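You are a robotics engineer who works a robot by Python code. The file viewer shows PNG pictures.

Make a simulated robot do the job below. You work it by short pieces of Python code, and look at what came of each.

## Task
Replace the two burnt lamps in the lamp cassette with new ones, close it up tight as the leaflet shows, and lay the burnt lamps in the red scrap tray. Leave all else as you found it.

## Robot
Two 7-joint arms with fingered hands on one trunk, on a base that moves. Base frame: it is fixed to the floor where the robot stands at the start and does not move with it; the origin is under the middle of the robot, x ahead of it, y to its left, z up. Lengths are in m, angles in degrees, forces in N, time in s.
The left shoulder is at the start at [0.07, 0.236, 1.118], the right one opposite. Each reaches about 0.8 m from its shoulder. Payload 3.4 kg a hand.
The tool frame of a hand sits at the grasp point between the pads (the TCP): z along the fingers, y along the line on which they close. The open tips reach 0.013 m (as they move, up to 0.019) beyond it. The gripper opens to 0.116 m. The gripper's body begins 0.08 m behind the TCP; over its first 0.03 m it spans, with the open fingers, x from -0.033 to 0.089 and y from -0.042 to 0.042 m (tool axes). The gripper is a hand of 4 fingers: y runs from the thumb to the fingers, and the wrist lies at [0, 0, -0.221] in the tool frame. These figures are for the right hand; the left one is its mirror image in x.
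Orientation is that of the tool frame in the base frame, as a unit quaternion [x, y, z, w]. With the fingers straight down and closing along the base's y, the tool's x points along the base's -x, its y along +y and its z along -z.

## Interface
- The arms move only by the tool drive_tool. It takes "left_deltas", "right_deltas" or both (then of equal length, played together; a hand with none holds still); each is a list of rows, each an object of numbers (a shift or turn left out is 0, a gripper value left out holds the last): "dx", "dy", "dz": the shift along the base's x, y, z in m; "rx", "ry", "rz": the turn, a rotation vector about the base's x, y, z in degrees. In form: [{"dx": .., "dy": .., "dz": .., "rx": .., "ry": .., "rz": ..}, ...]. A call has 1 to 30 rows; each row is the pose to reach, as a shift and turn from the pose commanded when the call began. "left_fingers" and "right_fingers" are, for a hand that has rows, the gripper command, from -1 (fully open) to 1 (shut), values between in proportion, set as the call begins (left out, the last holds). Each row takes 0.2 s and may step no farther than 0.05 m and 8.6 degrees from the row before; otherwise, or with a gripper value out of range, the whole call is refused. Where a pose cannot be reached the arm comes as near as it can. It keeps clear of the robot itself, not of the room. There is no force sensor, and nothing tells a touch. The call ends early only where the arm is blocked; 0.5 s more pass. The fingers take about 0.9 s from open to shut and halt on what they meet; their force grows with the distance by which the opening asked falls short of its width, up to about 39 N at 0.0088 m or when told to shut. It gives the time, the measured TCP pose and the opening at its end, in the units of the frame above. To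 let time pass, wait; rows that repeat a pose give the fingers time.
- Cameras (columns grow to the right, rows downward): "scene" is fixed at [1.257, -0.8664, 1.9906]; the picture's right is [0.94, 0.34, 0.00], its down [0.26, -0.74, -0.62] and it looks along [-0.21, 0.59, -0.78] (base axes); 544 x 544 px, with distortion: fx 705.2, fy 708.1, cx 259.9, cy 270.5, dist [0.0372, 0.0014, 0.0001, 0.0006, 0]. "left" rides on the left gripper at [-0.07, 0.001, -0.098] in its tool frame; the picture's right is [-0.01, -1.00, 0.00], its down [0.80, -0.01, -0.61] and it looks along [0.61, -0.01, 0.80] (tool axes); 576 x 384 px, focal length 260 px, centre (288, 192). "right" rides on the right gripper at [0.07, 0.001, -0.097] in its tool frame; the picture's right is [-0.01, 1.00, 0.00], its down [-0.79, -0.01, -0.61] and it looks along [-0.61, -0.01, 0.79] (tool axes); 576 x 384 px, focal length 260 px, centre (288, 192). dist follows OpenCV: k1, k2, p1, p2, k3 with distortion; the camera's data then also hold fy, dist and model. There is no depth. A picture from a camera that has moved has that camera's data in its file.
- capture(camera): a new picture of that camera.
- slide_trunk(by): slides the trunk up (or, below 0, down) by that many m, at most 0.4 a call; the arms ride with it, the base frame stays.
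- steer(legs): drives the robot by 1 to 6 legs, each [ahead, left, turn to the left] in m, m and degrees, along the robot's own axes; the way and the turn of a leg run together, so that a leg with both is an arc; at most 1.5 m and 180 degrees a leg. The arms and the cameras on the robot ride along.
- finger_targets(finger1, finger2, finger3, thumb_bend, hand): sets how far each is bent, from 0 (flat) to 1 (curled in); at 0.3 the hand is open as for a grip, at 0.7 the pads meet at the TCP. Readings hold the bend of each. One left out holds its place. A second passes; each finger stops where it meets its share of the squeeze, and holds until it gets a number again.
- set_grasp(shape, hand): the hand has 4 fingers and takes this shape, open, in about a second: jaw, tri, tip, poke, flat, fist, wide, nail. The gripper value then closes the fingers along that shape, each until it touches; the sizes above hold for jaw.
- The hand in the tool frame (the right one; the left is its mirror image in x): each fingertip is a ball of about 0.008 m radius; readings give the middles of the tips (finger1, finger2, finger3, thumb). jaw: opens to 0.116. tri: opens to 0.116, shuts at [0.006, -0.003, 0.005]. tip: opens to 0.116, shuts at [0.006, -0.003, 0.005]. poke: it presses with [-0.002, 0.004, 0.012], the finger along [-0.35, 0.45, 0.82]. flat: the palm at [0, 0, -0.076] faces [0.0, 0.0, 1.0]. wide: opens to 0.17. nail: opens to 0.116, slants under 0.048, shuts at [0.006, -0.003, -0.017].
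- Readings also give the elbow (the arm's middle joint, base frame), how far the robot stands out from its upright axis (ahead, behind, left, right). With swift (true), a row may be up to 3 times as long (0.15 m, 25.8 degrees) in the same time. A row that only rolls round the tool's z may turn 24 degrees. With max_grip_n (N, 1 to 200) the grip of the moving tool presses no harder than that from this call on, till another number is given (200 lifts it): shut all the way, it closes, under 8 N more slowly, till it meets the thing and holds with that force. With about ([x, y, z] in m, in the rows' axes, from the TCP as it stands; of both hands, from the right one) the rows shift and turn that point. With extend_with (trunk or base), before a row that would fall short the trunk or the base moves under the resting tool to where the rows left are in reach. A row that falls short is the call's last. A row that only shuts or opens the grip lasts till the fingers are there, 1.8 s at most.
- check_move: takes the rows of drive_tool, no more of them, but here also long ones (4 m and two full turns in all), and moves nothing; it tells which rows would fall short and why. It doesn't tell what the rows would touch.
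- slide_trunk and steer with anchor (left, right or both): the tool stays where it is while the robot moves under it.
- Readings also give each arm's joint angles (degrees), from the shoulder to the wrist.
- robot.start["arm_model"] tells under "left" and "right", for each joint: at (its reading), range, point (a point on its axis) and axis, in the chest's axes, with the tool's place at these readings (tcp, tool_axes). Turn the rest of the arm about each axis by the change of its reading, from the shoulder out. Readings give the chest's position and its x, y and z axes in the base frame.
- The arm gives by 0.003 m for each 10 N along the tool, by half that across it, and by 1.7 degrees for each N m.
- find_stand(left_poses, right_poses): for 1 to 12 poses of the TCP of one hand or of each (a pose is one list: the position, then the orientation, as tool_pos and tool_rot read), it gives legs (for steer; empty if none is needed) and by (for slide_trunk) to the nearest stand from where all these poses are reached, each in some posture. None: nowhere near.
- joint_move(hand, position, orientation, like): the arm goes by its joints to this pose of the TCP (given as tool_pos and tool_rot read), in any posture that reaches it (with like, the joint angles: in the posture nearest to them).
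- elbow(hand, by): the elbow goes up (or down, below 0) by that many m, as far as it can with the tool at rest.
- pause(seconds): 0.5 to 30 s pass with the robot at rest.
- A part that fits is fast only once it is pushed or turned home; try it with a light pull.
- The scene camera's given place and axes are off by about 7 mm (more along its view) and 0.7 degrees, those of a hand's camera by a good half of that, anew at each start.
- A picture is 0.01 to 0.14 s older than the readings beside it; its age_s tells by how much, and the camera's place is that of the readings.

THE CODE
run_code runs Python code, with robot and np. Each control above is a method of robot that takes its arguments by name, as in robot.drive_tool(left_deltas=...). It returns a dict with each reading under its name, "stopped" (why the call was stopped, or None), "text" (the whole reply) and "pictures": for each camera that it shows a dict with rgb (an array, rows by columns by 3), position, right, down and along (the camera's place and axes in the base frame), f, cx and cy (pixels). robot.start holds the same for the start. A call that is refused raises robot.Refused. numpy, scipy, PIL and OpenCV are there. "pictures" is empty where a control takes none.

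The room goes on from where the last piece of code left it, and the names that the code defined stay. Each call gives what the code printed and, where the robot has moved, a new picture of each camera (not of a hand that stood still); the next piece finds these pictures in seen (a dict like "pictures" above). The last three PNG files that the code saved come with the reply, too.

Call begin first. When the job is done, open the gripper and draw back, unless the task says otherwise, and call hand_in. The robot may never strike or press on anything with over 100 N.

Request:
begin()

```text
The code runs in /workdir/runs/start0.
time_s: 0.0
left_tool_pos: [0.5319, 0.201, 1.0477]
left_tool_rot: [0.0, 1.0, 0.0, -0.001]
left_opening: 0.116
left_shape: jaw
left_bend: [0.3, 0.3, 0.3, 0.3]
left_fingertips: [[-0.019, 0.0667, 0.0042], [0.0192, 0.0663, 0.005], [0.0183, -0.0658, 0.0046], [-0.0191, -0.0657, 0.0054]]
left_joint angles: [93.3, 34.6, -66.9, 78.2, -92.6, 114.9, -46.5]
left_elbow: [0.3079, 0.37, 1.143]
right_tool_pos: [0.5431, -0.1817, 0.9805]
right_tool_rot: [0.001, 1.0, 0.001, -0.001]
right_opening: 0.116
right_shape: jaw
right_bend: [0.3, 0.3, 0.3, 0.3]
right_fingertips: [[0.0192, 0.0667, 0.0048], [-0.0194, 0.0662, 0.0053], [-0.0189, -0.0672, 0.0042], [0.0192, -0.0658, 0.0051]]
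right_joint angles: [77.7, 29.7, -55.3, 79.6, 72.7, -115.4, -47.3]
right_elbow: [0.3162, -0.3484, 1.0808]
trunk travel left (down, up): [-0.625, 0.315]
robot x, y, heading: [-0.002, -0.0004, 0.1]
stands out: [0.628, 0.263, 0.445, 0.429]
chest position: [0.0037, 0.0008, 1.1181]
chest axes: [[1.0, 0.0, -0.0035], [0.0, 1.0, -0.0001], [0.0035, 0.0001, 1.0]]
at 0 s; pictures: scene, right, left
```

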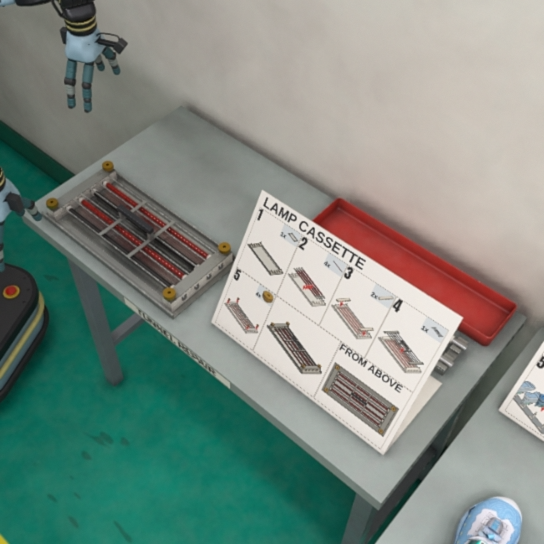

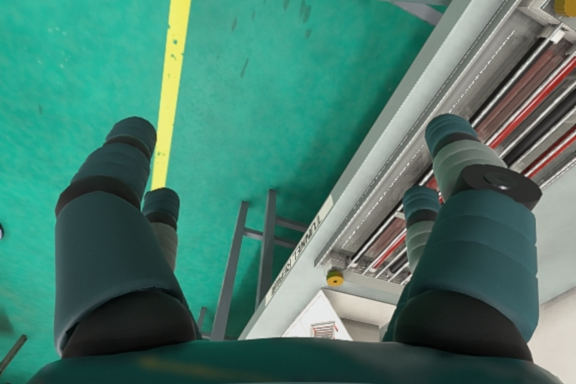

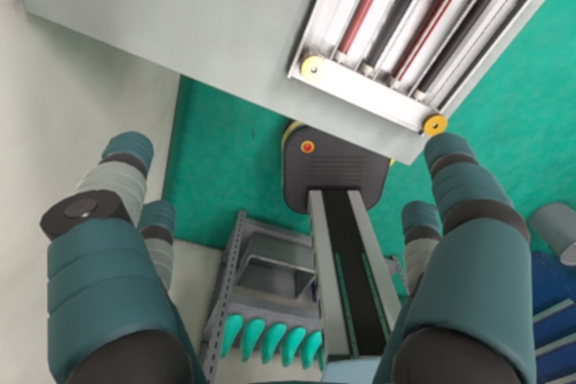

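```python
from PIL import Image
import cv2
print(robot.start.keys())
for k,v in robot.start['pictures'].items():
    print(k,{a:b for a,b in v.items() if a!='rgb'})
print(robot.start['arm_model'])
def crop(img,x0,y0,x1,y1,s,name):
    im=Image.fromarray(img).crop((x0,y0,x1,y1)).resize((int((x1-x0)*s),int((y1-y0)*s)),Image.LANCZOS); im.save(name)
sc=robot.start['pictures']['scene']['rgb']
crop(sc,200,180,480,460,4,'a.png')
crop(sc,30,140,250,330,5,'b.png')
```

```text
dict_keys(['stopped', 'text', 'time_s', 'left_tool_pos', 'left_tool_rot', 'left_opening', 'left_shape', 'left_bend', 'left_fingertips', 'left_joint angles', 'left_elbow', 'right_tool_pos', 'right_tool_rot', 'right_opening', 'right_shape', 'right_bend', 'right_fingertips', 'right_joint angles', 'right_elbow', 'trunk travel left (down, up)', 'robot x, y, heading', 'stands out', 'chest position', 'chest axes', 'pictures', 'arm_model'])
scene {'position': array([ 1.257 , -0.8664,  1.9906]), 'right': array([0.9418, 0.3362, 0.    ]), 'down': array([ 0.2627, -0.7358, -0.6241]), 'along': array([-0.2098,  0.5878, -0.7813]), 'f': 705.2, 'cx': 259.9, 'cy': 270.5, 'fy': 708.1, 'dist': array([0.0372, 0.0014, 0.0001, 0.0006, 0.    ]), 'model': 'radial', 'age_s': 0.071}
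right {'position': array([ 0.4743, -0.182 ,  1.0791]), 'right': array([ 9.2e-03,  1.0e+00, -2.0e-04]), 'down': array([ 0.7948, -0.0072,  0.6069]), 'along': array([ 0.6069, -0.0057, -0.7948]), 'f': 260.1, 'cx': 288.0, 'cy': 192.0, 'age_s': 0.076}
left {'position': array([0.6024, 0.202 , 1.1443]), 'right': array([ 0.0109, -1.    , -0.0013]), 'down': array([-0.7942, -0.0095,  0.6076]), 'along': array([-0.6076, -0.0056, -0.7942]), 'f': 260.1, 'cx': 288.0, 'cy': 192.0, 'age_s': 0.085}
{'left': {'at': [93.31, 34.62, -66.9, 78.15, -92.64, 114.9, -46.51], 'range': [[-66.0, 170.0], [-23.0, 147.0], [-147.0, 147.0], [2.0, 144.0], [-164.0, 164.0], [-115.0, 115.0], [-172.0, 172.0]], 'point': [[0.0661, 0.1691, 0.0003], [0.0661, 0.236, 0.0003], [0.1335, 0.2826, 0.0045], [0.3051, 0.3697, 0.0263], [0.3889, 0.3294, 0.0664], [0.5242, 0.2006, 0.1541], [0.5245, 0.2006, 0.0991]], 'axis': [[0.0, -1.0, -0.0001], [-0.0611, -0.0001, 0.9981], [-0.8214, -0.5681, -0.0504], [0.2787, -0.3228, -0.9045], [-0.6557, 0.6242, -0.4248], [0.6881, 0.7256, 0.0041], [-0.0059, -0.0001, 1.0]], 'slides': [False, False, False, False, False, False, False], 'tcp': [0.5255, 0.2006, -0.0673], 'tool_axes': [[-1.0, -0.0001, -0.0059], [-0.0001, 1.0, 0.0001], [0.0059, 0.0001, -1.0]]}, 'right': {'at': [77.73, 29.67, -55.26, 79.65, 72.74, -115.37, -47.28], 'range': [[-66.0, 170.0], [-23.0, 147.0], [-147.0, 147.0], [2.0, 144.0], [-164.0, 164.0], [-115.0, 115.0], [-172.0, 172.0]], 'point': [[0.0661, -0.1693, 0.0003], [0.0661, -0.2362, 0.0003], [0.1358, -0.2768, -0.0146], [0.3133, -0.3511, -0.0359], [0.3989, -0.3092, -0.0015], [0.5353, -0.1826, 0.0876], [0.5356, -0.1826, 0.0326]], 'axis': [[0.0, -1.0, -0.0001], [-0.2092, 0.0001, -0.9779], [0.8497, -0.495, -0.1818], [-0.1039, -0.4952, 0.8625], [0.6612, 0.6134, 0.4319], [0.6786, -0.7345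, 0.0041], [0.0056, -0.0005, -1.0]], 'slides': [False, False, False, False, False, False, False], 'tcp': [0.5366, -0.1827, -0.1338], 'tool_axes': [[-1.0, -0.0003, -0.0056], [-0.0003, 1.0, -0.0005], [0.0056, -0.0005, -1.0]]}}
at 0 s; pictures: a.png, b.png
```

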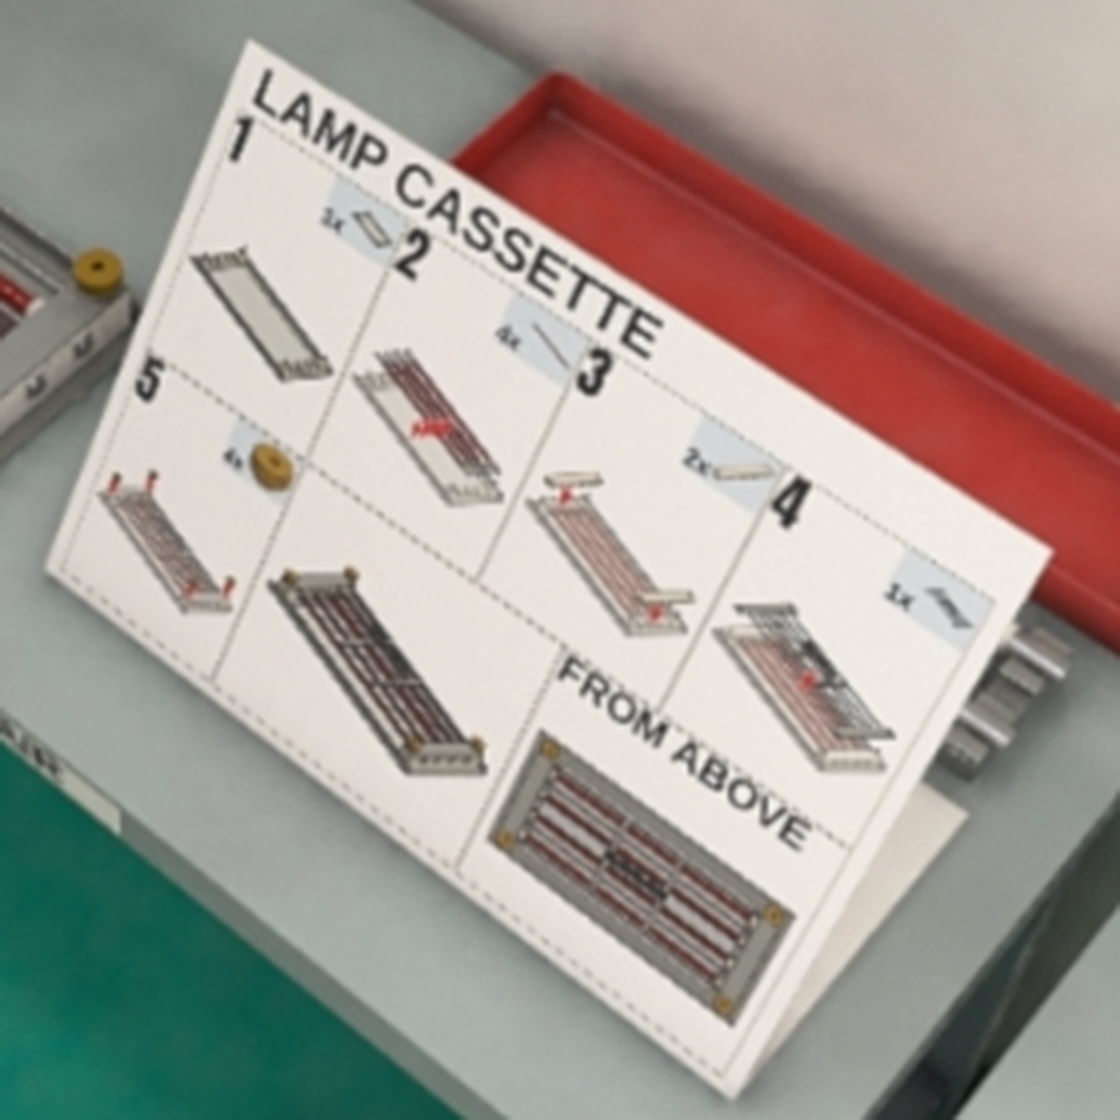

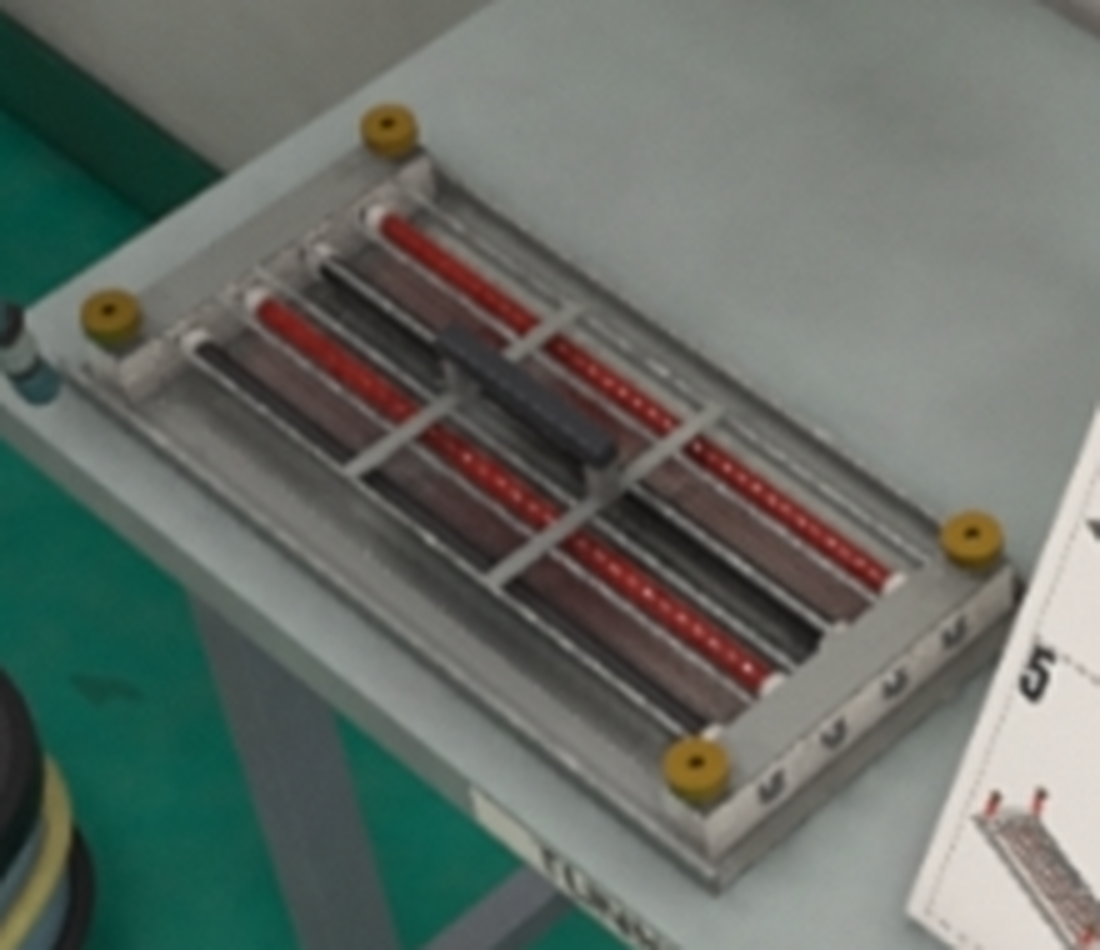

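```python
from scipy.spatial.transform import Rotation as Rot
np.set_printoptions(precision=4,suppress=True,linewidth=160)
def ray(c,u,v):
    fy=c.get('fy',c['f'])
    if 'dist' in c:
        K=np.array([[c['f'],0,c['cx']],[0,fy,c['cy']],[0,0,1.]])
        p=cv2.undistortPoints(np.array([[[u,v]]],float),K,np.array(c['dist']))[0,0]
    else: p=((u-c['cx'])/c['f'],(v-c['cy'])/fy)
    d=p[0]*np.array(c['right'])+p[1]*np.array(c['down'])+np.array(c['along'])
    return np.array(c['position']),d/np.linalg.norm(d)
def onz(c,u,v,z):
    o,d=ray(c,u,v); return o+d*(z-o[2])/d[2]
def proj(c,P):
    P=np.atleast_2d(P)-c['position']
    X=np.stack([P@c['right'],P@c['down'],P@c['along']],1)
    x=X[:,0]/X[:,2];y=X[:,1]/X[:,2]
    if 'dist' in c:
        k1,k2,p1,p2,k3=c['dist'];r2=x*x+y*y;f=1+k1*r2+k2*r2**2+k3*r2**3
        x,y=x*f+2*p1*x*y+p2*(r2+2*x*x),y*f+p1*(r2+2*y*y)+2*p2*x*y
    return np.stack([x*c['f']+c['cx'],y*c.get('fy',c['f'])+c['cy']],1)
def tri(obs):
    A=np.zeros((3,3));b=np.zeros(3);rs=[]
    for c,u,v in obs:
        o,d=ray(c,u,v);M=np.eye(3)-np.outer(d,d);A+=M;b+=M@o;rs.append((o,M))
    P=np.linalg.solve(A,b)
    return P,[round(float(np.linalg.norm(M@(P-o))),4) for o,M in rs]
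S0=robot.start['pictures']
s,l,r=S0['scene'],S0['left'],S0['right']
print(tri([(s,107.8,165),(l,313,68)]))
print(tri([(s,52,202.5),(l,434,125)]))
print(tri([(s,169.3,293),(r,335,278)]))
for n,p in dict(n1=(107.8,165),n2=(52,202.5),n3=(169.3,293),n4=(224.3,247)).items(): print(n,onz(s,*p,0.87))
print(tri([(s,34,203),(l,410,164)]))
print(tri([(s,185,105),(l,25,10)]))
crop(l['rgb'],260,0,560,200,4,'a.png')
crop(r['rgb'],280,0,576,330,3,'b.png')
```

```text
(array([0.5266, 0.1694, 0.8525]), [0.0154, 0.0154])
(array([0.4626, 0.0183, 0.8461]), [0.0145, 0.0145])
(array([ 0.7996, -0.1215,  0.8544]), [0.0048, 0.0048])
n1 [0.5221 0.1505 0.87  ]
n2 [0.4622 0.0024 0.87  ]
n3 [ 0.806  -0.1373  0.87  ]
n4 [0.865  0.0106 0.87  ]
(array([0.4   , 0.0217, 0.8222]), [0.0076, 0.0076])
(array([0.585 , 0.4514, 0.8381]), [0.0043, 0.0043])
at 0 s; pictures: a.png, b.png
```

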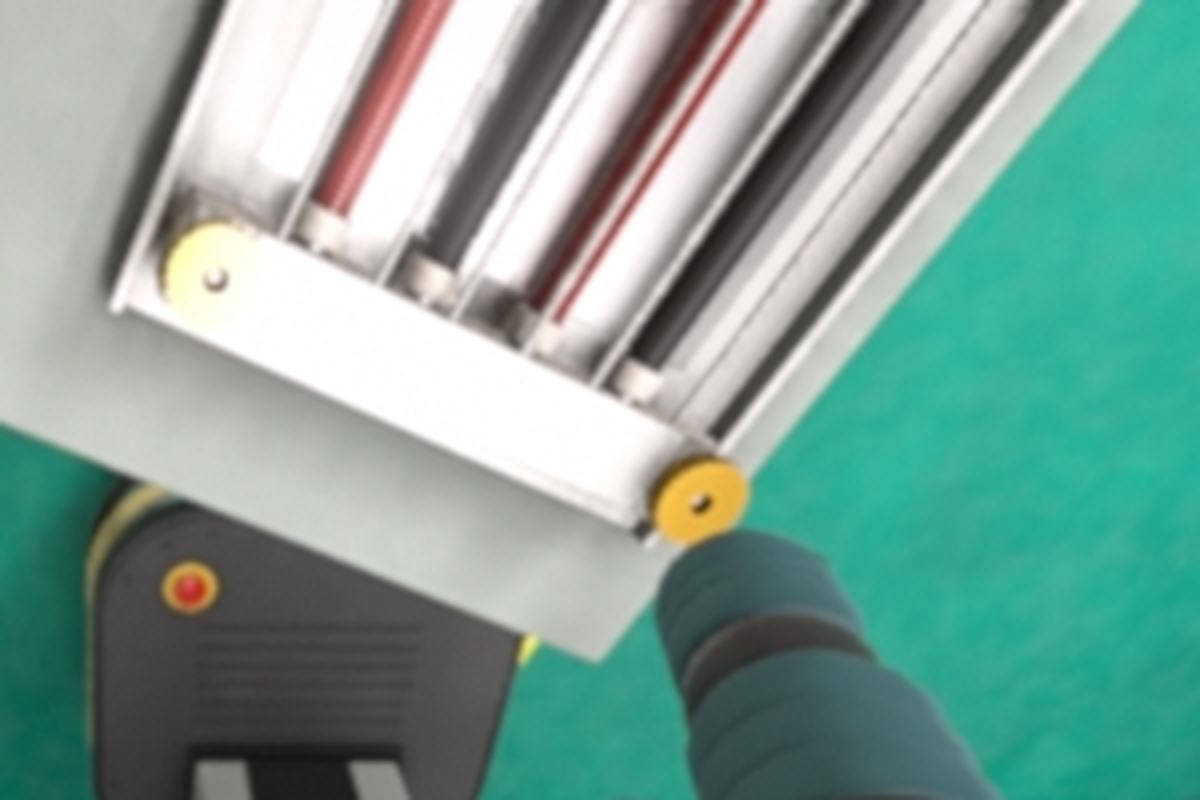

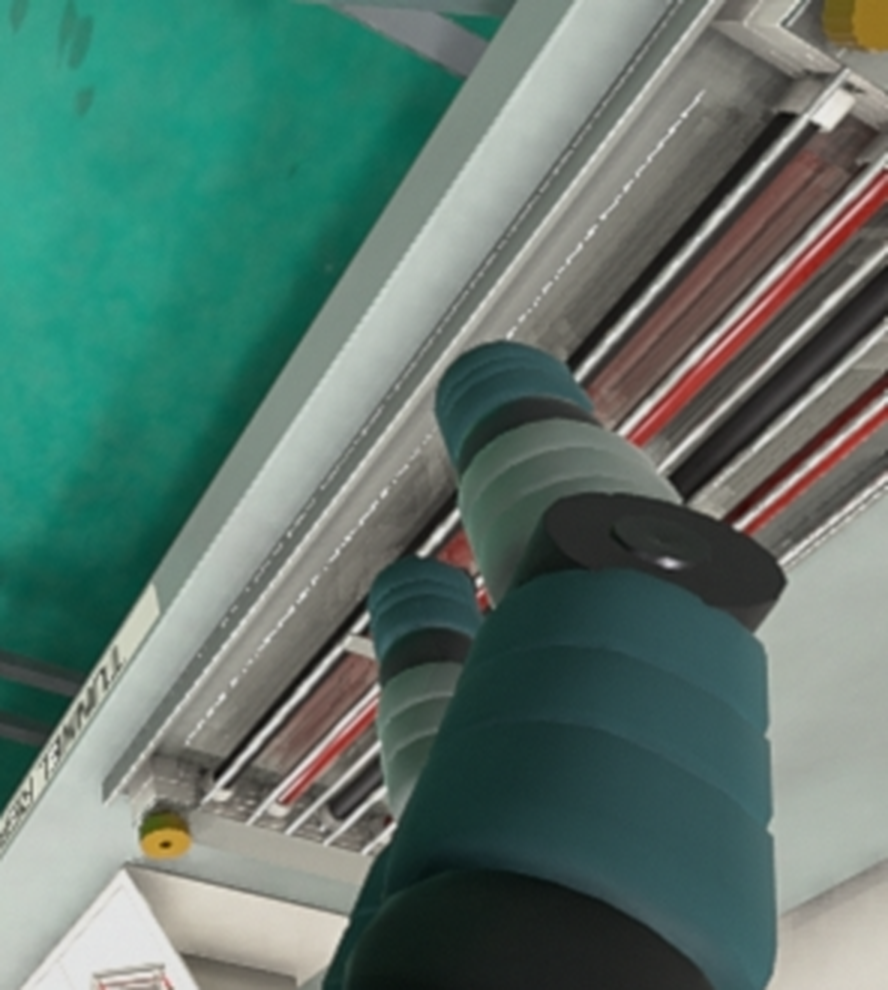

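```python
pts=dict(tFL=(34,203),tBL=(185,105),tFR=(380,503),tBR=(526,318),t2a=(544,330),t2b=(378,543),leafL=(211,322),leafR=(383,454),leafBR=(442,383),trayBL=(339,198),trayBR=(518,305),trayFR=(487,346),rack=(455,355))
a=np.radians(-22);U=np.array([np.cos(a),np.sin(a),0]);V=np.array([-np.sin(a),np.cos(a),0])
O=onz(s,34,203,0.82)
for n,p in pts.items():
    P=onz(s,*p,0.82);print(n,P,round((P-O)@U,3),round((P-O)@V,3))
for n,p in dict(legFL=(115,382),yellow=(3,540),base=(45,320)).items():
    P=onz(s,*p,0.0);print(n,P,round((P-O)@U,3),round((P-O)@V,3))
for z in (0.95,1.0,1.05,1.1):
  for n,p in dict(topL=(262,190),topR=(463,318)).items():
    P=onz(s,*p,z);print(n,P,round((P-O)@U,3),round((P-O)@V,3))
crop(r['rgb'],0,0,576,384,2,'a.png')
crop(l['rgb'],0,0,576,384,2,'b.png')
```

```text
tFL [0.389  0.0259 0.82  ] 0.0 0.0
tBL [0.5741 0.4662 0.82  ] 0.007 0.478
tFR [ 1.2991 -0.3858  0.82  ] 0.998 -0.041
tBR [1.4859 0.0793 0.82  ] 0.997 0.46
t2a [1.5223 0.0619 0.82  ] 1.037 0.458
t2b [ 1.3111 -0.4504  0.82  ] 1.033 -0.096
leafL [ 0.8945 -0.1428  0.82  ] 0.532 0.033
leafR [ 1.284  -0.2996  0.82  ] 0.952 0.033
leafBR [ 1.3554 -0.1244  0.82  ] 0.952 0.223
trayBL [1.043  0.2769 0.82  ] 0.512 0.478
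trayBR [1.4671 0.1065 0.82  ] 0.969 0.479
trayFR [ 1.4226 -0.0136  0.82  ] 0.973 0.351
rack [ 1.3678 -0.055   0.82  ] 0.938 0.292
legFL [0.4383 0.0465 0.    ] 0.038 0.038
yellow [ 0.3744 -0.4959  0.    ] 0.182 -0.489
base [0.1043 0.182  0.    ] -0.322 0.038
topL [0.91   0.1186 0.95  ] 0.448 0.281
topR [ 1.3556 -0.0634  0.95  ] 0.93 0.279
topL [0.9267 0.0712 1.    ] 0.482 0.243
topR [ 1.3509 -0.102   1.    ] 0.94 0.242
topL [0.9434 0.0239 1.05  ] 0.515 0.206
topR [ 1.3461 -0.1406  1.05  ] 0.95 0.204
topL [ 0.9601 -0.0234  1.1   ] 0.548 0.168
topR [ 1.3414 -0.1792  1.1   ] 0.96 0.167
at 0 s; pictures: a.png, b.png
```

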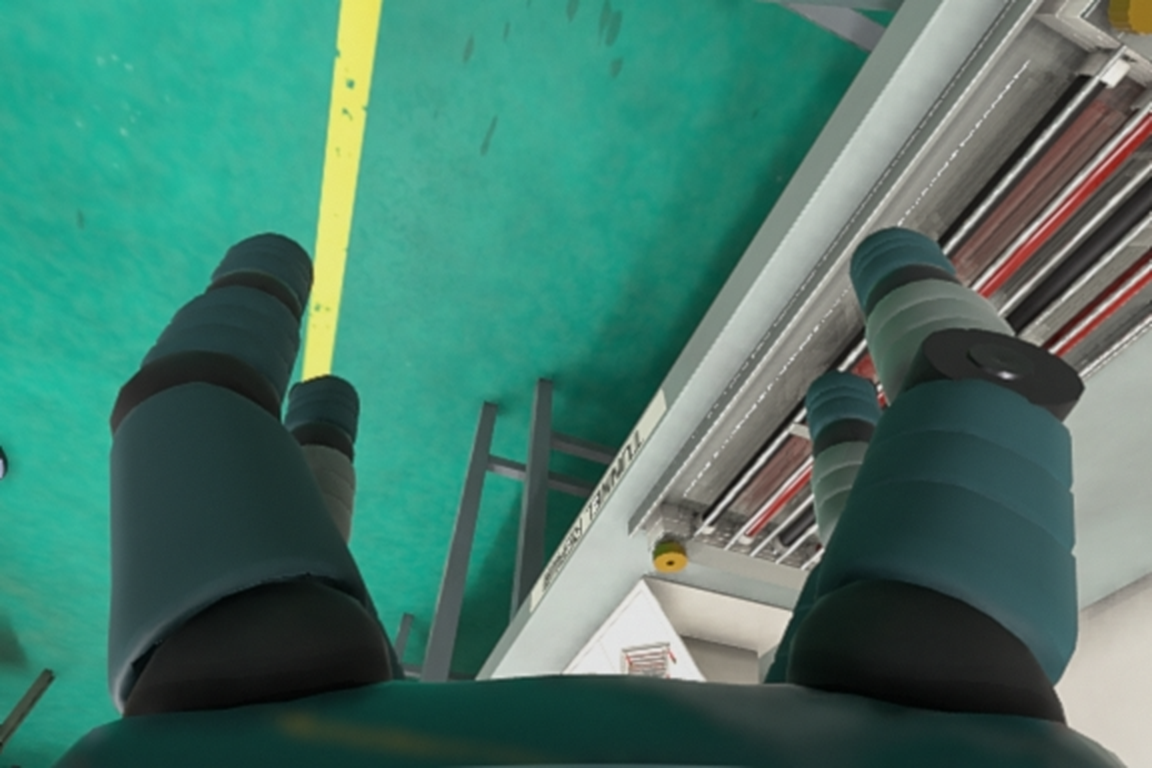

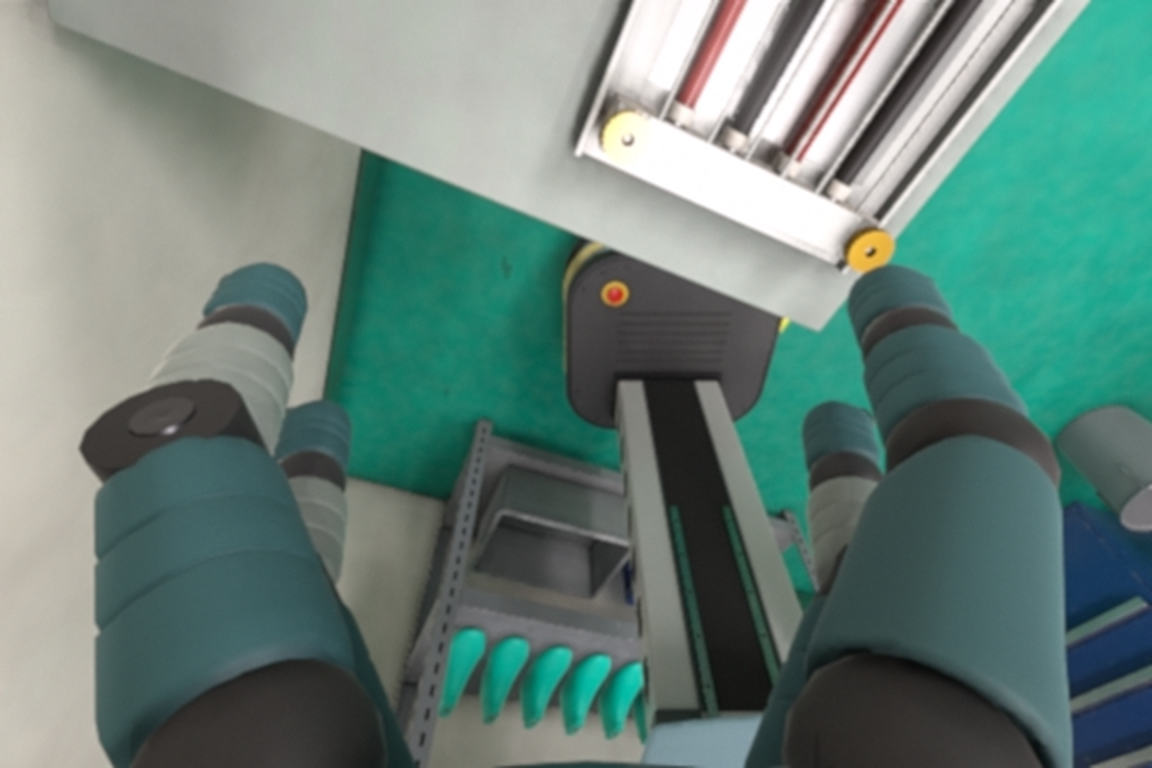

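```python
for n,p in dict(bin=(540,215),blue=(533,255),shelf=(242,211),shelf2=(395,257),baseFL=(290,125),baseBL=(290,210),baseBR=(375,205),wall=(181,75),wall2=(163,238)).items(): print(n,onz(l,*p,0.0))
for n,p in dict(dark=(1,230),legA=(272,190),legB=(244,202),legC=(204,309),stick=(24,336),tl=(0,0),ml=(0,190)).items(): print(n,onz(r,*p,0.0))
R=robot.slide_trunk(by=0.25);print(R['text'])
```

```text
bin [-0.427  -1.3026  0.    ]
blue [-0.7916 -1.4747 -0.    ]
shelf [-0.4167  0.4624  0.    ]
shelf2 [-0.8244 -0.5444  0.    ]
baseFL [0.1174 0.189  0.    ]
baseBL [-0.4055  0.1808  0.    ]
baseBR [-0.3613 -0.3079  0.    ]
wall [0.3291 0.6418 0.    ]
wall2 [-0.6539  0.9914  0.    ]
dark [ 1.564  -1.8791  0.    ]
legA [ 1.2845 -0.2727  0.    ]
legB [ 1.3638 -0.427   0.    ]
legC [ 2.4629 -0.8684  0.    ]
stick [ 2.9158 -2.5931  0.    ]
tl [ 0.483  -1.1439  0.    ]
ml [ 1.2717 -1.6846  0.    ]
time_s: 4.0
left_tool_pos: [0.5337, 0.2011, 1.2971]
left_tool_rot: [0.0, 1.0, 0.0, -0.001]
left_opening: 0.116
left_shape: jaw
left_bend: [0.3, 0.3, 0.3, 0.3]
left_fingertips: [[-0.019, 0.0667, 0.0042], [0.0192, 0.0663, 0.005], [0.0183, -0.0658, 0.0046], [-0.0191, -0.0657, 0.0054]]
left_joint angles: [92.7, 34.7, -66.3, 78.4, -93.1, 115.1, -46.4]
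left_elbow: [0.3082, 0.3706, 1.3915]
right_tool_pos: [0.5446, -0.1828, 1.2293]
right_tool_rot: [0.001, 1.0, 0.0, -0.002]
right_opening: 0.116
right_shape: jaw
right_bend: [0.3, 0.3, 0.3, 0.3]
right_fingertips: [[0.0192, 0.0667, 0.0048], [-0.0194, 0.0662, 0.0053], [-0.0189, -0.0672, 0.0042], [0.0192, -0.0658, 0.0051]]
right_joint angles: [77.4, 29.7, -55.2, 79.8, 72.6, -115.3, -47.3]
right_elbow: [0.3164, -0.351, 1.331]
trunk travel left (down, up): [-0.875, 0.065]
robot x, y, heading: [-0.002, -0.0004, 0.1]
stands out: [0.629, 0.263, 0.445, 0.429]
chest position: [0.0051, -0.0003, 1.37]
chest axes: [[1.0, 0.0, -0.0037], [0.0, 1.0, -0.0001], [0.0037, 0.0001, 1.0]]
at 4 s; pictures: scene, right, left
```

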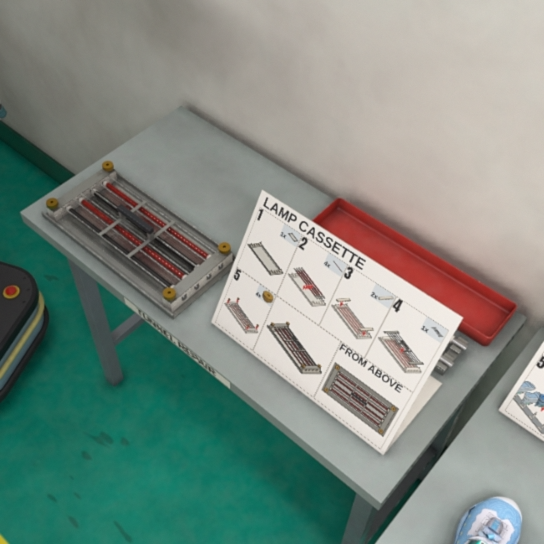

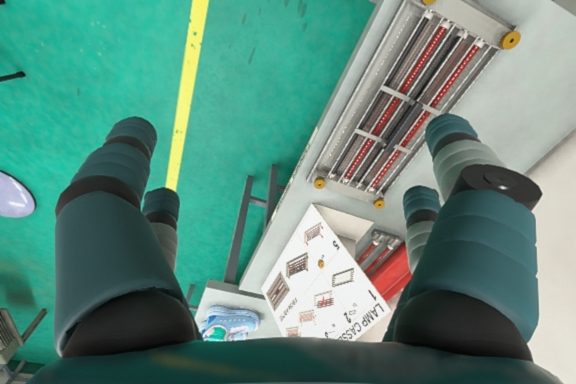

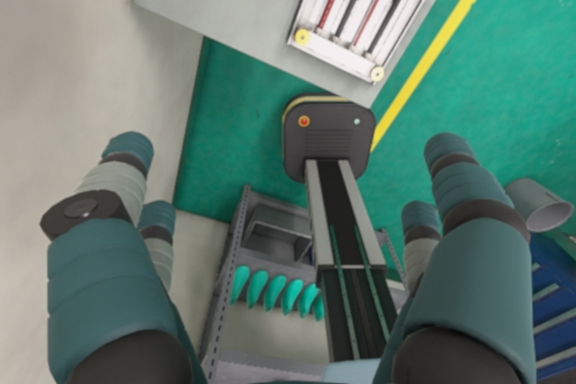

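```python
S1=dict(seen)
print(tri([(S1['left'],301.5,36.5),(S1['right'],511,40),(l,313,68)]))
print(tri([(S1['right'],319.5,183),(r,335,278)]))
print(tri([(S1['left'],377,74),(l,434,125)]))
print('corner',tri([(S1['left'],369,110),(l,410,164)]))
print('corner',tri([(S1['left'],135,2),(l,25,10)]))
for n,p in dict(n1=(511,40),n3=(319.5,183),n4=(379.5,203)).items(): print(n,onz(S1['right'],*p,0.86))
R=robot.steer(legs=[[0.0,-0.55,0],[0.4,0,0],[0,0,66]]);print(R['text'])
```

```text
(array([0.539 , 0.1762, 0.8435]), [0.0011, 0.0006, 0.0011])
(array([ 0.8172, -0.1147,  0.8454]), [0.0007, 0.0007])
(array([0.4784, 0.0267, 0.8483]), [0.0006, 0.0006])
corner (array([0.3863, 0.0074, 0.7877]), [0.0025, 0.0025])
corner (array([0.5861, 0.478 , 0.8123]), [0.0008, 0.0008])
n1 [0.5362 0.1641 0.86  ]
n3 [ 0.8069 -0.1174  0.86  ]
n4 [0.8654 0.026  0.86  ]
time_s: 13.2
left_tool_pos: [0.4142, 0.0311, 1.2972]
left_tool_rot: [-0.561, 0.828, 0.0, -0.001]
left_opening: 0.116
left_shape: jaw
left_bend: [0.3, 0.3, 0.3, 0.3]
left_fingertips: [[-0.019, 0.0667, 0.0042], [0.0192, 0.0663, 0.005], [0.0183, -0.0658, 0.0046], [-0.0191, -0.0657, 0.0054]]
left_joint angles: [92.8, 34.6, -66.3, 78.4, -93.0, 115.1, -46.4]
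left_elbow: [0.1732, -0.1139, 1.3935]
right_tool_pos: [0.7743, -0.1013, 1.2306]
right_tool_rot: [-0.56, 0.829, 0.0, -0.001]
right_opening: 0.116
right_shape: jaw
right_bend: [0.3, 0.3, 0.3, 0.3]
right_fingertips: [[0.0192, 0.0667, 0.0048], [-0.0194, 0.0662, 0.0053], [-0.0189, -0.0672, 0.0042], [0.0192, -0.0658, 0.0051]]
right_joint angles: [77.4, 29.8, -55.1, 79.9, 72.6, -115.4, -47.2]
right_elbow: [0.845, -0.3763, 1.3297]
trunk travel left (down, up): [-0.876, 0.064]
robot x, y, heading: [0.4015, -0.5339, 68.0]
stands out: [0.629, 0.263, 0.445, 0.429]
chest position: [0.4035, -0.5338, 1.3699]
chest axes: [[0.3721, 0.9282, -0.0035], [-0.9282, 0.3721, 0.0003], [0.0016, 0.0032, 1.0]]
at 13 s; pictures: scene, right, left
```

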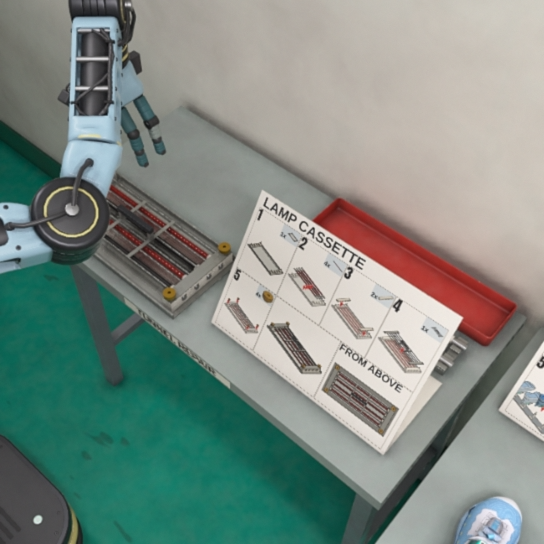

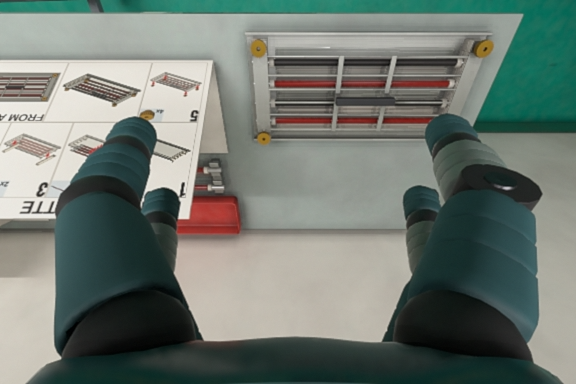

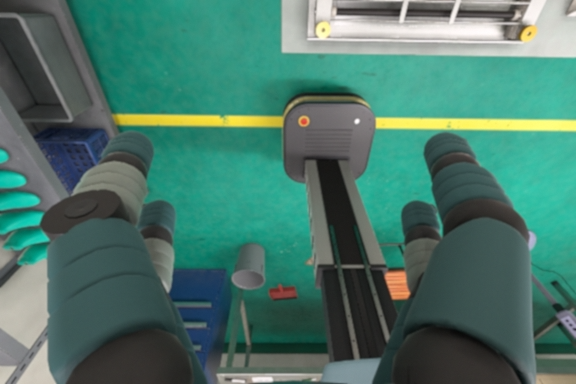

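```python
ANG=-22.3
RW=Rot.from_euler('z',ANG,degrees=True); OW=np.array([0.40,0.018,0.0])
def toW(P): return RW.inv().apply(np.array(P,float)-OW)
def toB(P): return RW.apply(np.array(P,float))+OW
R0=Rot.from_matrix(np.diag([-1.,1,-1]))
def Rpsi(psi): return Rot.from_euler('z',90+psi,degrees=True)*R0
def camW(c):
    d=dict(c); d['position']=toW(c['position'])
    for k in('right','down','along'): d[k]=RW.inv().apply(np.array(c[k],float))
    return d
ST={}
def upd(R):
    for k,v in R.items():
        if k not in('pictures','text'): ST[k]=v
    return R
upd(R)
def pose(h): return toW(ST[h+'_tool_pos']), RW.inv()*Rot.from_quat(ST[h+'_tool_rot'])
def psi_of(Rm):
    y=Rm.apply([0,1,0]); return (np.degrees(np.arctan2(y[1],y[0]))-180+180)%360-180
def stat(h):
    p,Rm=pose(h)
    print(h,'p',p,'psi %.1f'%psi_of(Rm),'z',Rm.apply([0,0,1]).round(3),'open',ST[h+'_opening'],'J',ST[h+'_joint angles'],'elb',toW(ST[h+'_elbow']).round(3),'stop',ST.get('stopped'))
def base():
    x,y,hd=ST['robot x, y, heading']; p=toW([x,y,0]); print('base',p,hd-ANG,'chest',toW(ST['chest position']),ST['trunk travel left (down, up)']); return p,hd-ANG
CMD={}
def sync(h=None):
    for k in ([h] if h else ['left','right']): CMD[k]=pose(k)
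def mkrows(h,poses):
    p0,Ra=CMD[h]; rows=[]
    for p,Rb in poses:
        d=RW.apply(np.array(p)-p0); rv=RW.apply((Rb*Ra.inv()).as_rotvec(degrees=True))
        rows.append(dict(dx=float(d[0]),dy=float(d[1]),dz=float(d[2]),rx=float(rv[0]),ry=float(rv[1]),rz=float(rv[2])))
    return rows
def interp(p0,Ra,p1,Rb,step=0.04,astep=8.0):
    p1=np.array(p1,float); rv=(Rb*Ra.inv()).as_rotvec()
    n=int(max(1,np.ceil(np.linalg.norm(p1-p0)/step),np.ceil(np.degrees(np.linalg.norm(rv))/astep)))
    return [(p0+(p1-p0)*i/n,Rot.from_rotvec(rv*i/n)*Ra) for i in range(1,n+1)]
def play(h,poses,g=None,**kw):
    R=None
    for i in range(0,len(poses),30):
        ch=poses[i:i+30]; a={h+'_deltas':mkrows(h,ch)}
        if g is not None: a[h+'_fingers']=float(g)
        R=upd(robot.drive_tool(**a,**kw)); CMD[h]=(np.array(ch[-1][0],float),ch[-1][1])
        if R['stopped']:
            print('STOPPED',R['stopped']); sync(h); break
    return R
def go(h,p=None,Rb=None,g=None,step=0.04,astep=8.0,d=None,hold=0,**kw):
    p0,Ra=CMD[h]
    if p is None: p=p0.copy()
    if d is not None: p=np.array(p)+np.array(d)
    if Rb is None: Rb=Ra
    elif not isinstance(Rb,Rot): Rb=Rpsi(Rb)
    ps=interp(p0,Ra,p,Rb,step,astep); ps+= [ps[-1]]*hold
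    return play(h,ps,g,**kw)
def chk(h,p,Rb):
    if not isinstance(Rb,Rot): Rb=Rpsi(Rb)
    R=robot.check_move(**{h+'_deltas':mkrows(h,[(p,Rb)])}); print(R['text']); return R
def drive_to(u,v,hd=90):
    p,h0=base(); d=Rot.from_euler('z',-h0,degrees=True).apply([u-p[0],v-p[1],0])
    legs=[[float(d[0]),float(d[1]),0]]
    if abs(hd-h0)>1.5: legs.append([0,0,float(hd-h0)])
    R=upd(robot.steer(legs=legs)); print(R['stopped']); sync(); base()
PICS={}
def snap(h,name=None):
    R=robot.capture(camera=h); upd(R); c=camW(R['pictures'][h]); c['hand']=h
    if h!='scene': c['tp'],c['tR']=pose(h)
    if name: PICS[name]=c
    return c
def show(c,name='a.png',box=None,s=2):
    H,Wd=c['rgb'].shape[:2]
    if box is None: box=(0,0,Wd,H)
    crop(c['rgb'],*box,s,name)
sync(); base(); stat('left'); stat('right')
c=snap('right','r1')
for n,p in dict(n2=(484,48),n3=(259,48),n4=(263.5,138)).items(): print(n,onz(c,*p,0.846))
for P in ([0.539,0.1762,0.8435],[0.8172,-0.1147,0.8454],[0.4784,0.0267,0.8483]): print(toW(P))
print(robot.capture(camera='right')['text'])
drive_to(0.27,-0.37)
```

```text
base [ 0.2108 -0.5101  0.    ] 90.3 chest [ 0.2126 -0.5092  1.3699] [-0.876, 0.064]
left p [0.0082 0.0175 1.2972] psi 0.5 z [-0.001 -0.002 -1.   ] open 0.116 J [92.8, 34.6, -66.3, 78.4, -93.0, 115.1, -46.4] elb [-0.16  -0.208  1.394] stop None
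right p [0.3916 0.0317 1.2306] psi 0.4 z [-0.001 -0.002 -1.   ] open 0.116 J [77.4, 29.8, -55.1, 79.9, 72.6, -115.4, -47.2] elb [ 0.561 -0.196  1.33 ] stop None
n2 [0.0705 0.0313 0.846 ]
n3 [0.4392 0.0307 0.846 ]
n4 [0.4412 0.1906 0.846 ]
[0.0686 0.1991 0.8435]
[0.4364 0.0355 0.8454]
[0.0692 0.0378 0.8483]
taken
base [ 0.2108 -0.5101  0.    ] 90.3 chest [ 0.2126 -0.5092  1.3699] [-0.876, 0.064]
None
base [ 0.271  -0.3724  0.    ] 90.5 chest [ 0.2711 -0.3699  1.3698] [-0.876, 0.064]
at 16 s; pictures: scene, right, left
```

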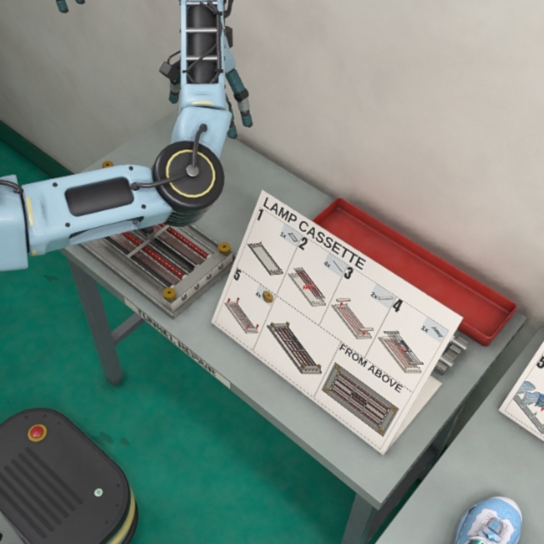

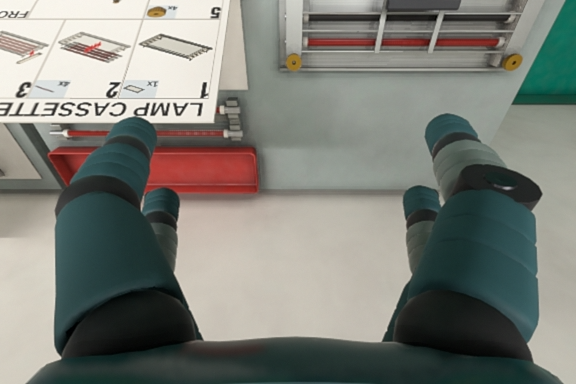

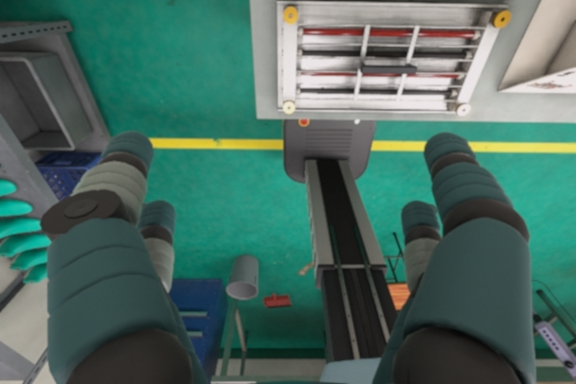

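```python
c=snap('right','r2'); c2=snap('left','l2')
print('leaf topL',tri([(PICS['r1'],190,219),(c,214,123)]))
print('leaf botL',onz(PICS['r1'],213,60,0.81),'back',onz(PICS['r1'],229,152,0.81))
upd(robot.set_grasp(shape='wide',hand='right'))
def tilt(psi,axis,deg): return Rot.from_rotvec(np.array(axis,float)*deg,degrees=True)*Rpsi(psi)
Rt=tilt(0,[1,0,0],20)
print(Rt.apply([0,0,1]))
go('right',[0.55,-0.04,1.22],Rpsi(0)); 
chk('right',[0.72,-0.04,1.03],Rt)
go('right',[0.72,-0.04,1.03],Rt); stat('right')
c=snap('right','r3')
Image.fromarray(c['rgb'][::-1,::-1]).resize((1728,1152),Image.LANCZOS).save('a.png')
```

```text
leaf topL (array([0.5297, 0.2111, 1.0609]), [0.0007, 0.0007])
leaf botL [0.5271 0.0549 0.81  ] back [0.5241 0.2416 0.81  ]
[-0.      0.342  -0.9397]
every row is in reach
right fingertips at the last pose, as now bent (base frame): [[0.954, -0.278, 1.036], [0.968, -0.245, 1.05], [1.144, -0.317, 1.05], [1.129, -0.349, 1.036]]
right p [ 0.719  -0.0425  1.0312] psi 0.2 z [ 0.001  0.342 -0.94 ] open 0.1692 J [62.5, 113.1, -96.3, 127.6, 68.8, -39.9, -66.3] elb [ 0.774 -0.373  1.403] stop None
at 21 s; pictures: scene, right, a.png
```

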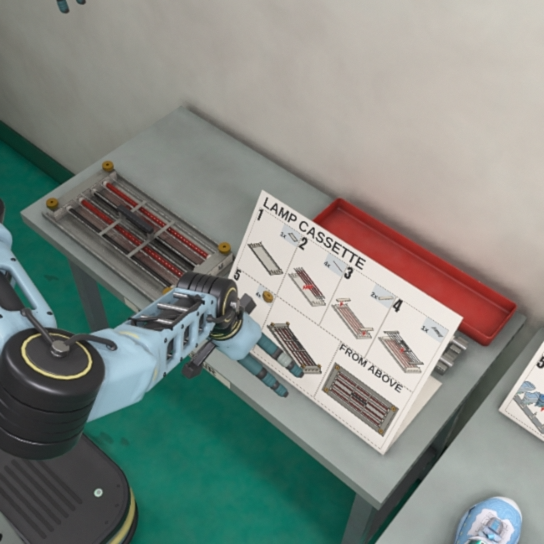

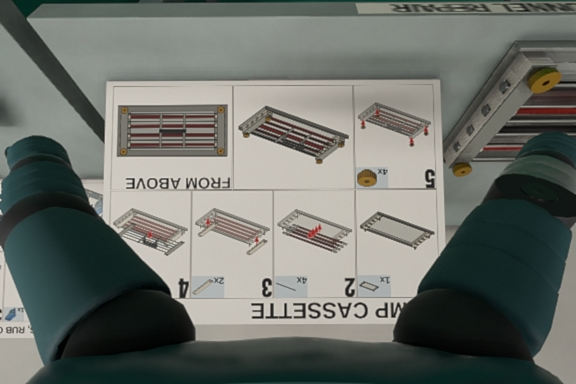

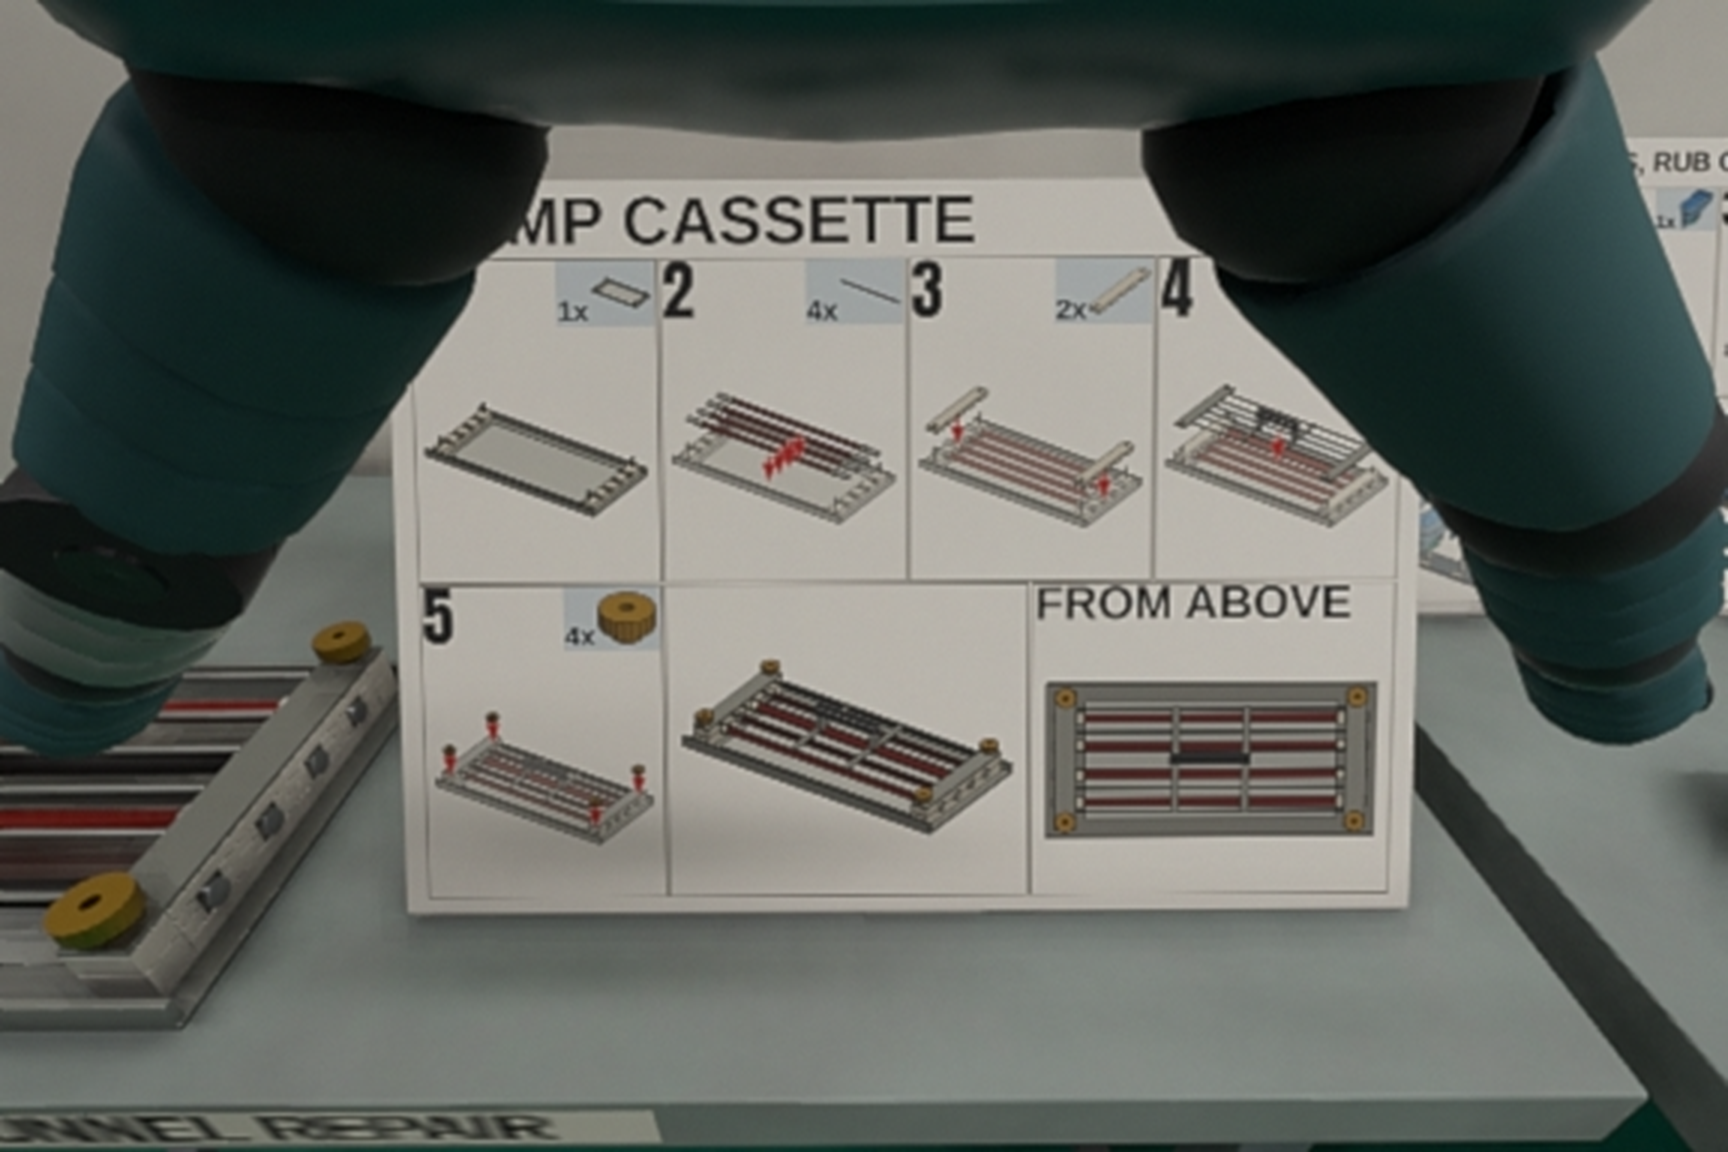

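```python
go('right',[0.68,0.05,0.985],tilt(0,[1,0,0],15)); stat('right')
c=snap('right','r4')
Image.fromarray(c['rgb'][::-1,::-1]).resize((1728,1152),Image.LANCZOS).save('a.png')
go('right',[0.78,0.05,0.985]); stat('right')
c=snap('right','r5')
Image.fromarray(c['rgb'][::-1,::-1]).resize((1728,1152),Image.LANCZOS).save('b.png')
```

```text
right p [0.6822 0.0487 0.9862] psi -0.2 z [ 0.001  0.26  -0.966] open 0.1692 J [62.2, 86.8, -92.4, 110.3, 67.7, -49.4, -57.4] elb [ 0.778 -0.261  1.347] stop None
right p [0.7828 0.0474 0.9868] psi 0.1 z [-0.001  0.258 -0.966] open 0.1692 J [60.5, 90.2, -90.6, 94.8, 85.3, -44.9, -83.0] elb [ 0.782 -0.276  1.357] stop None
at 25 s; pictures: scene, right, a.png, b.png
```

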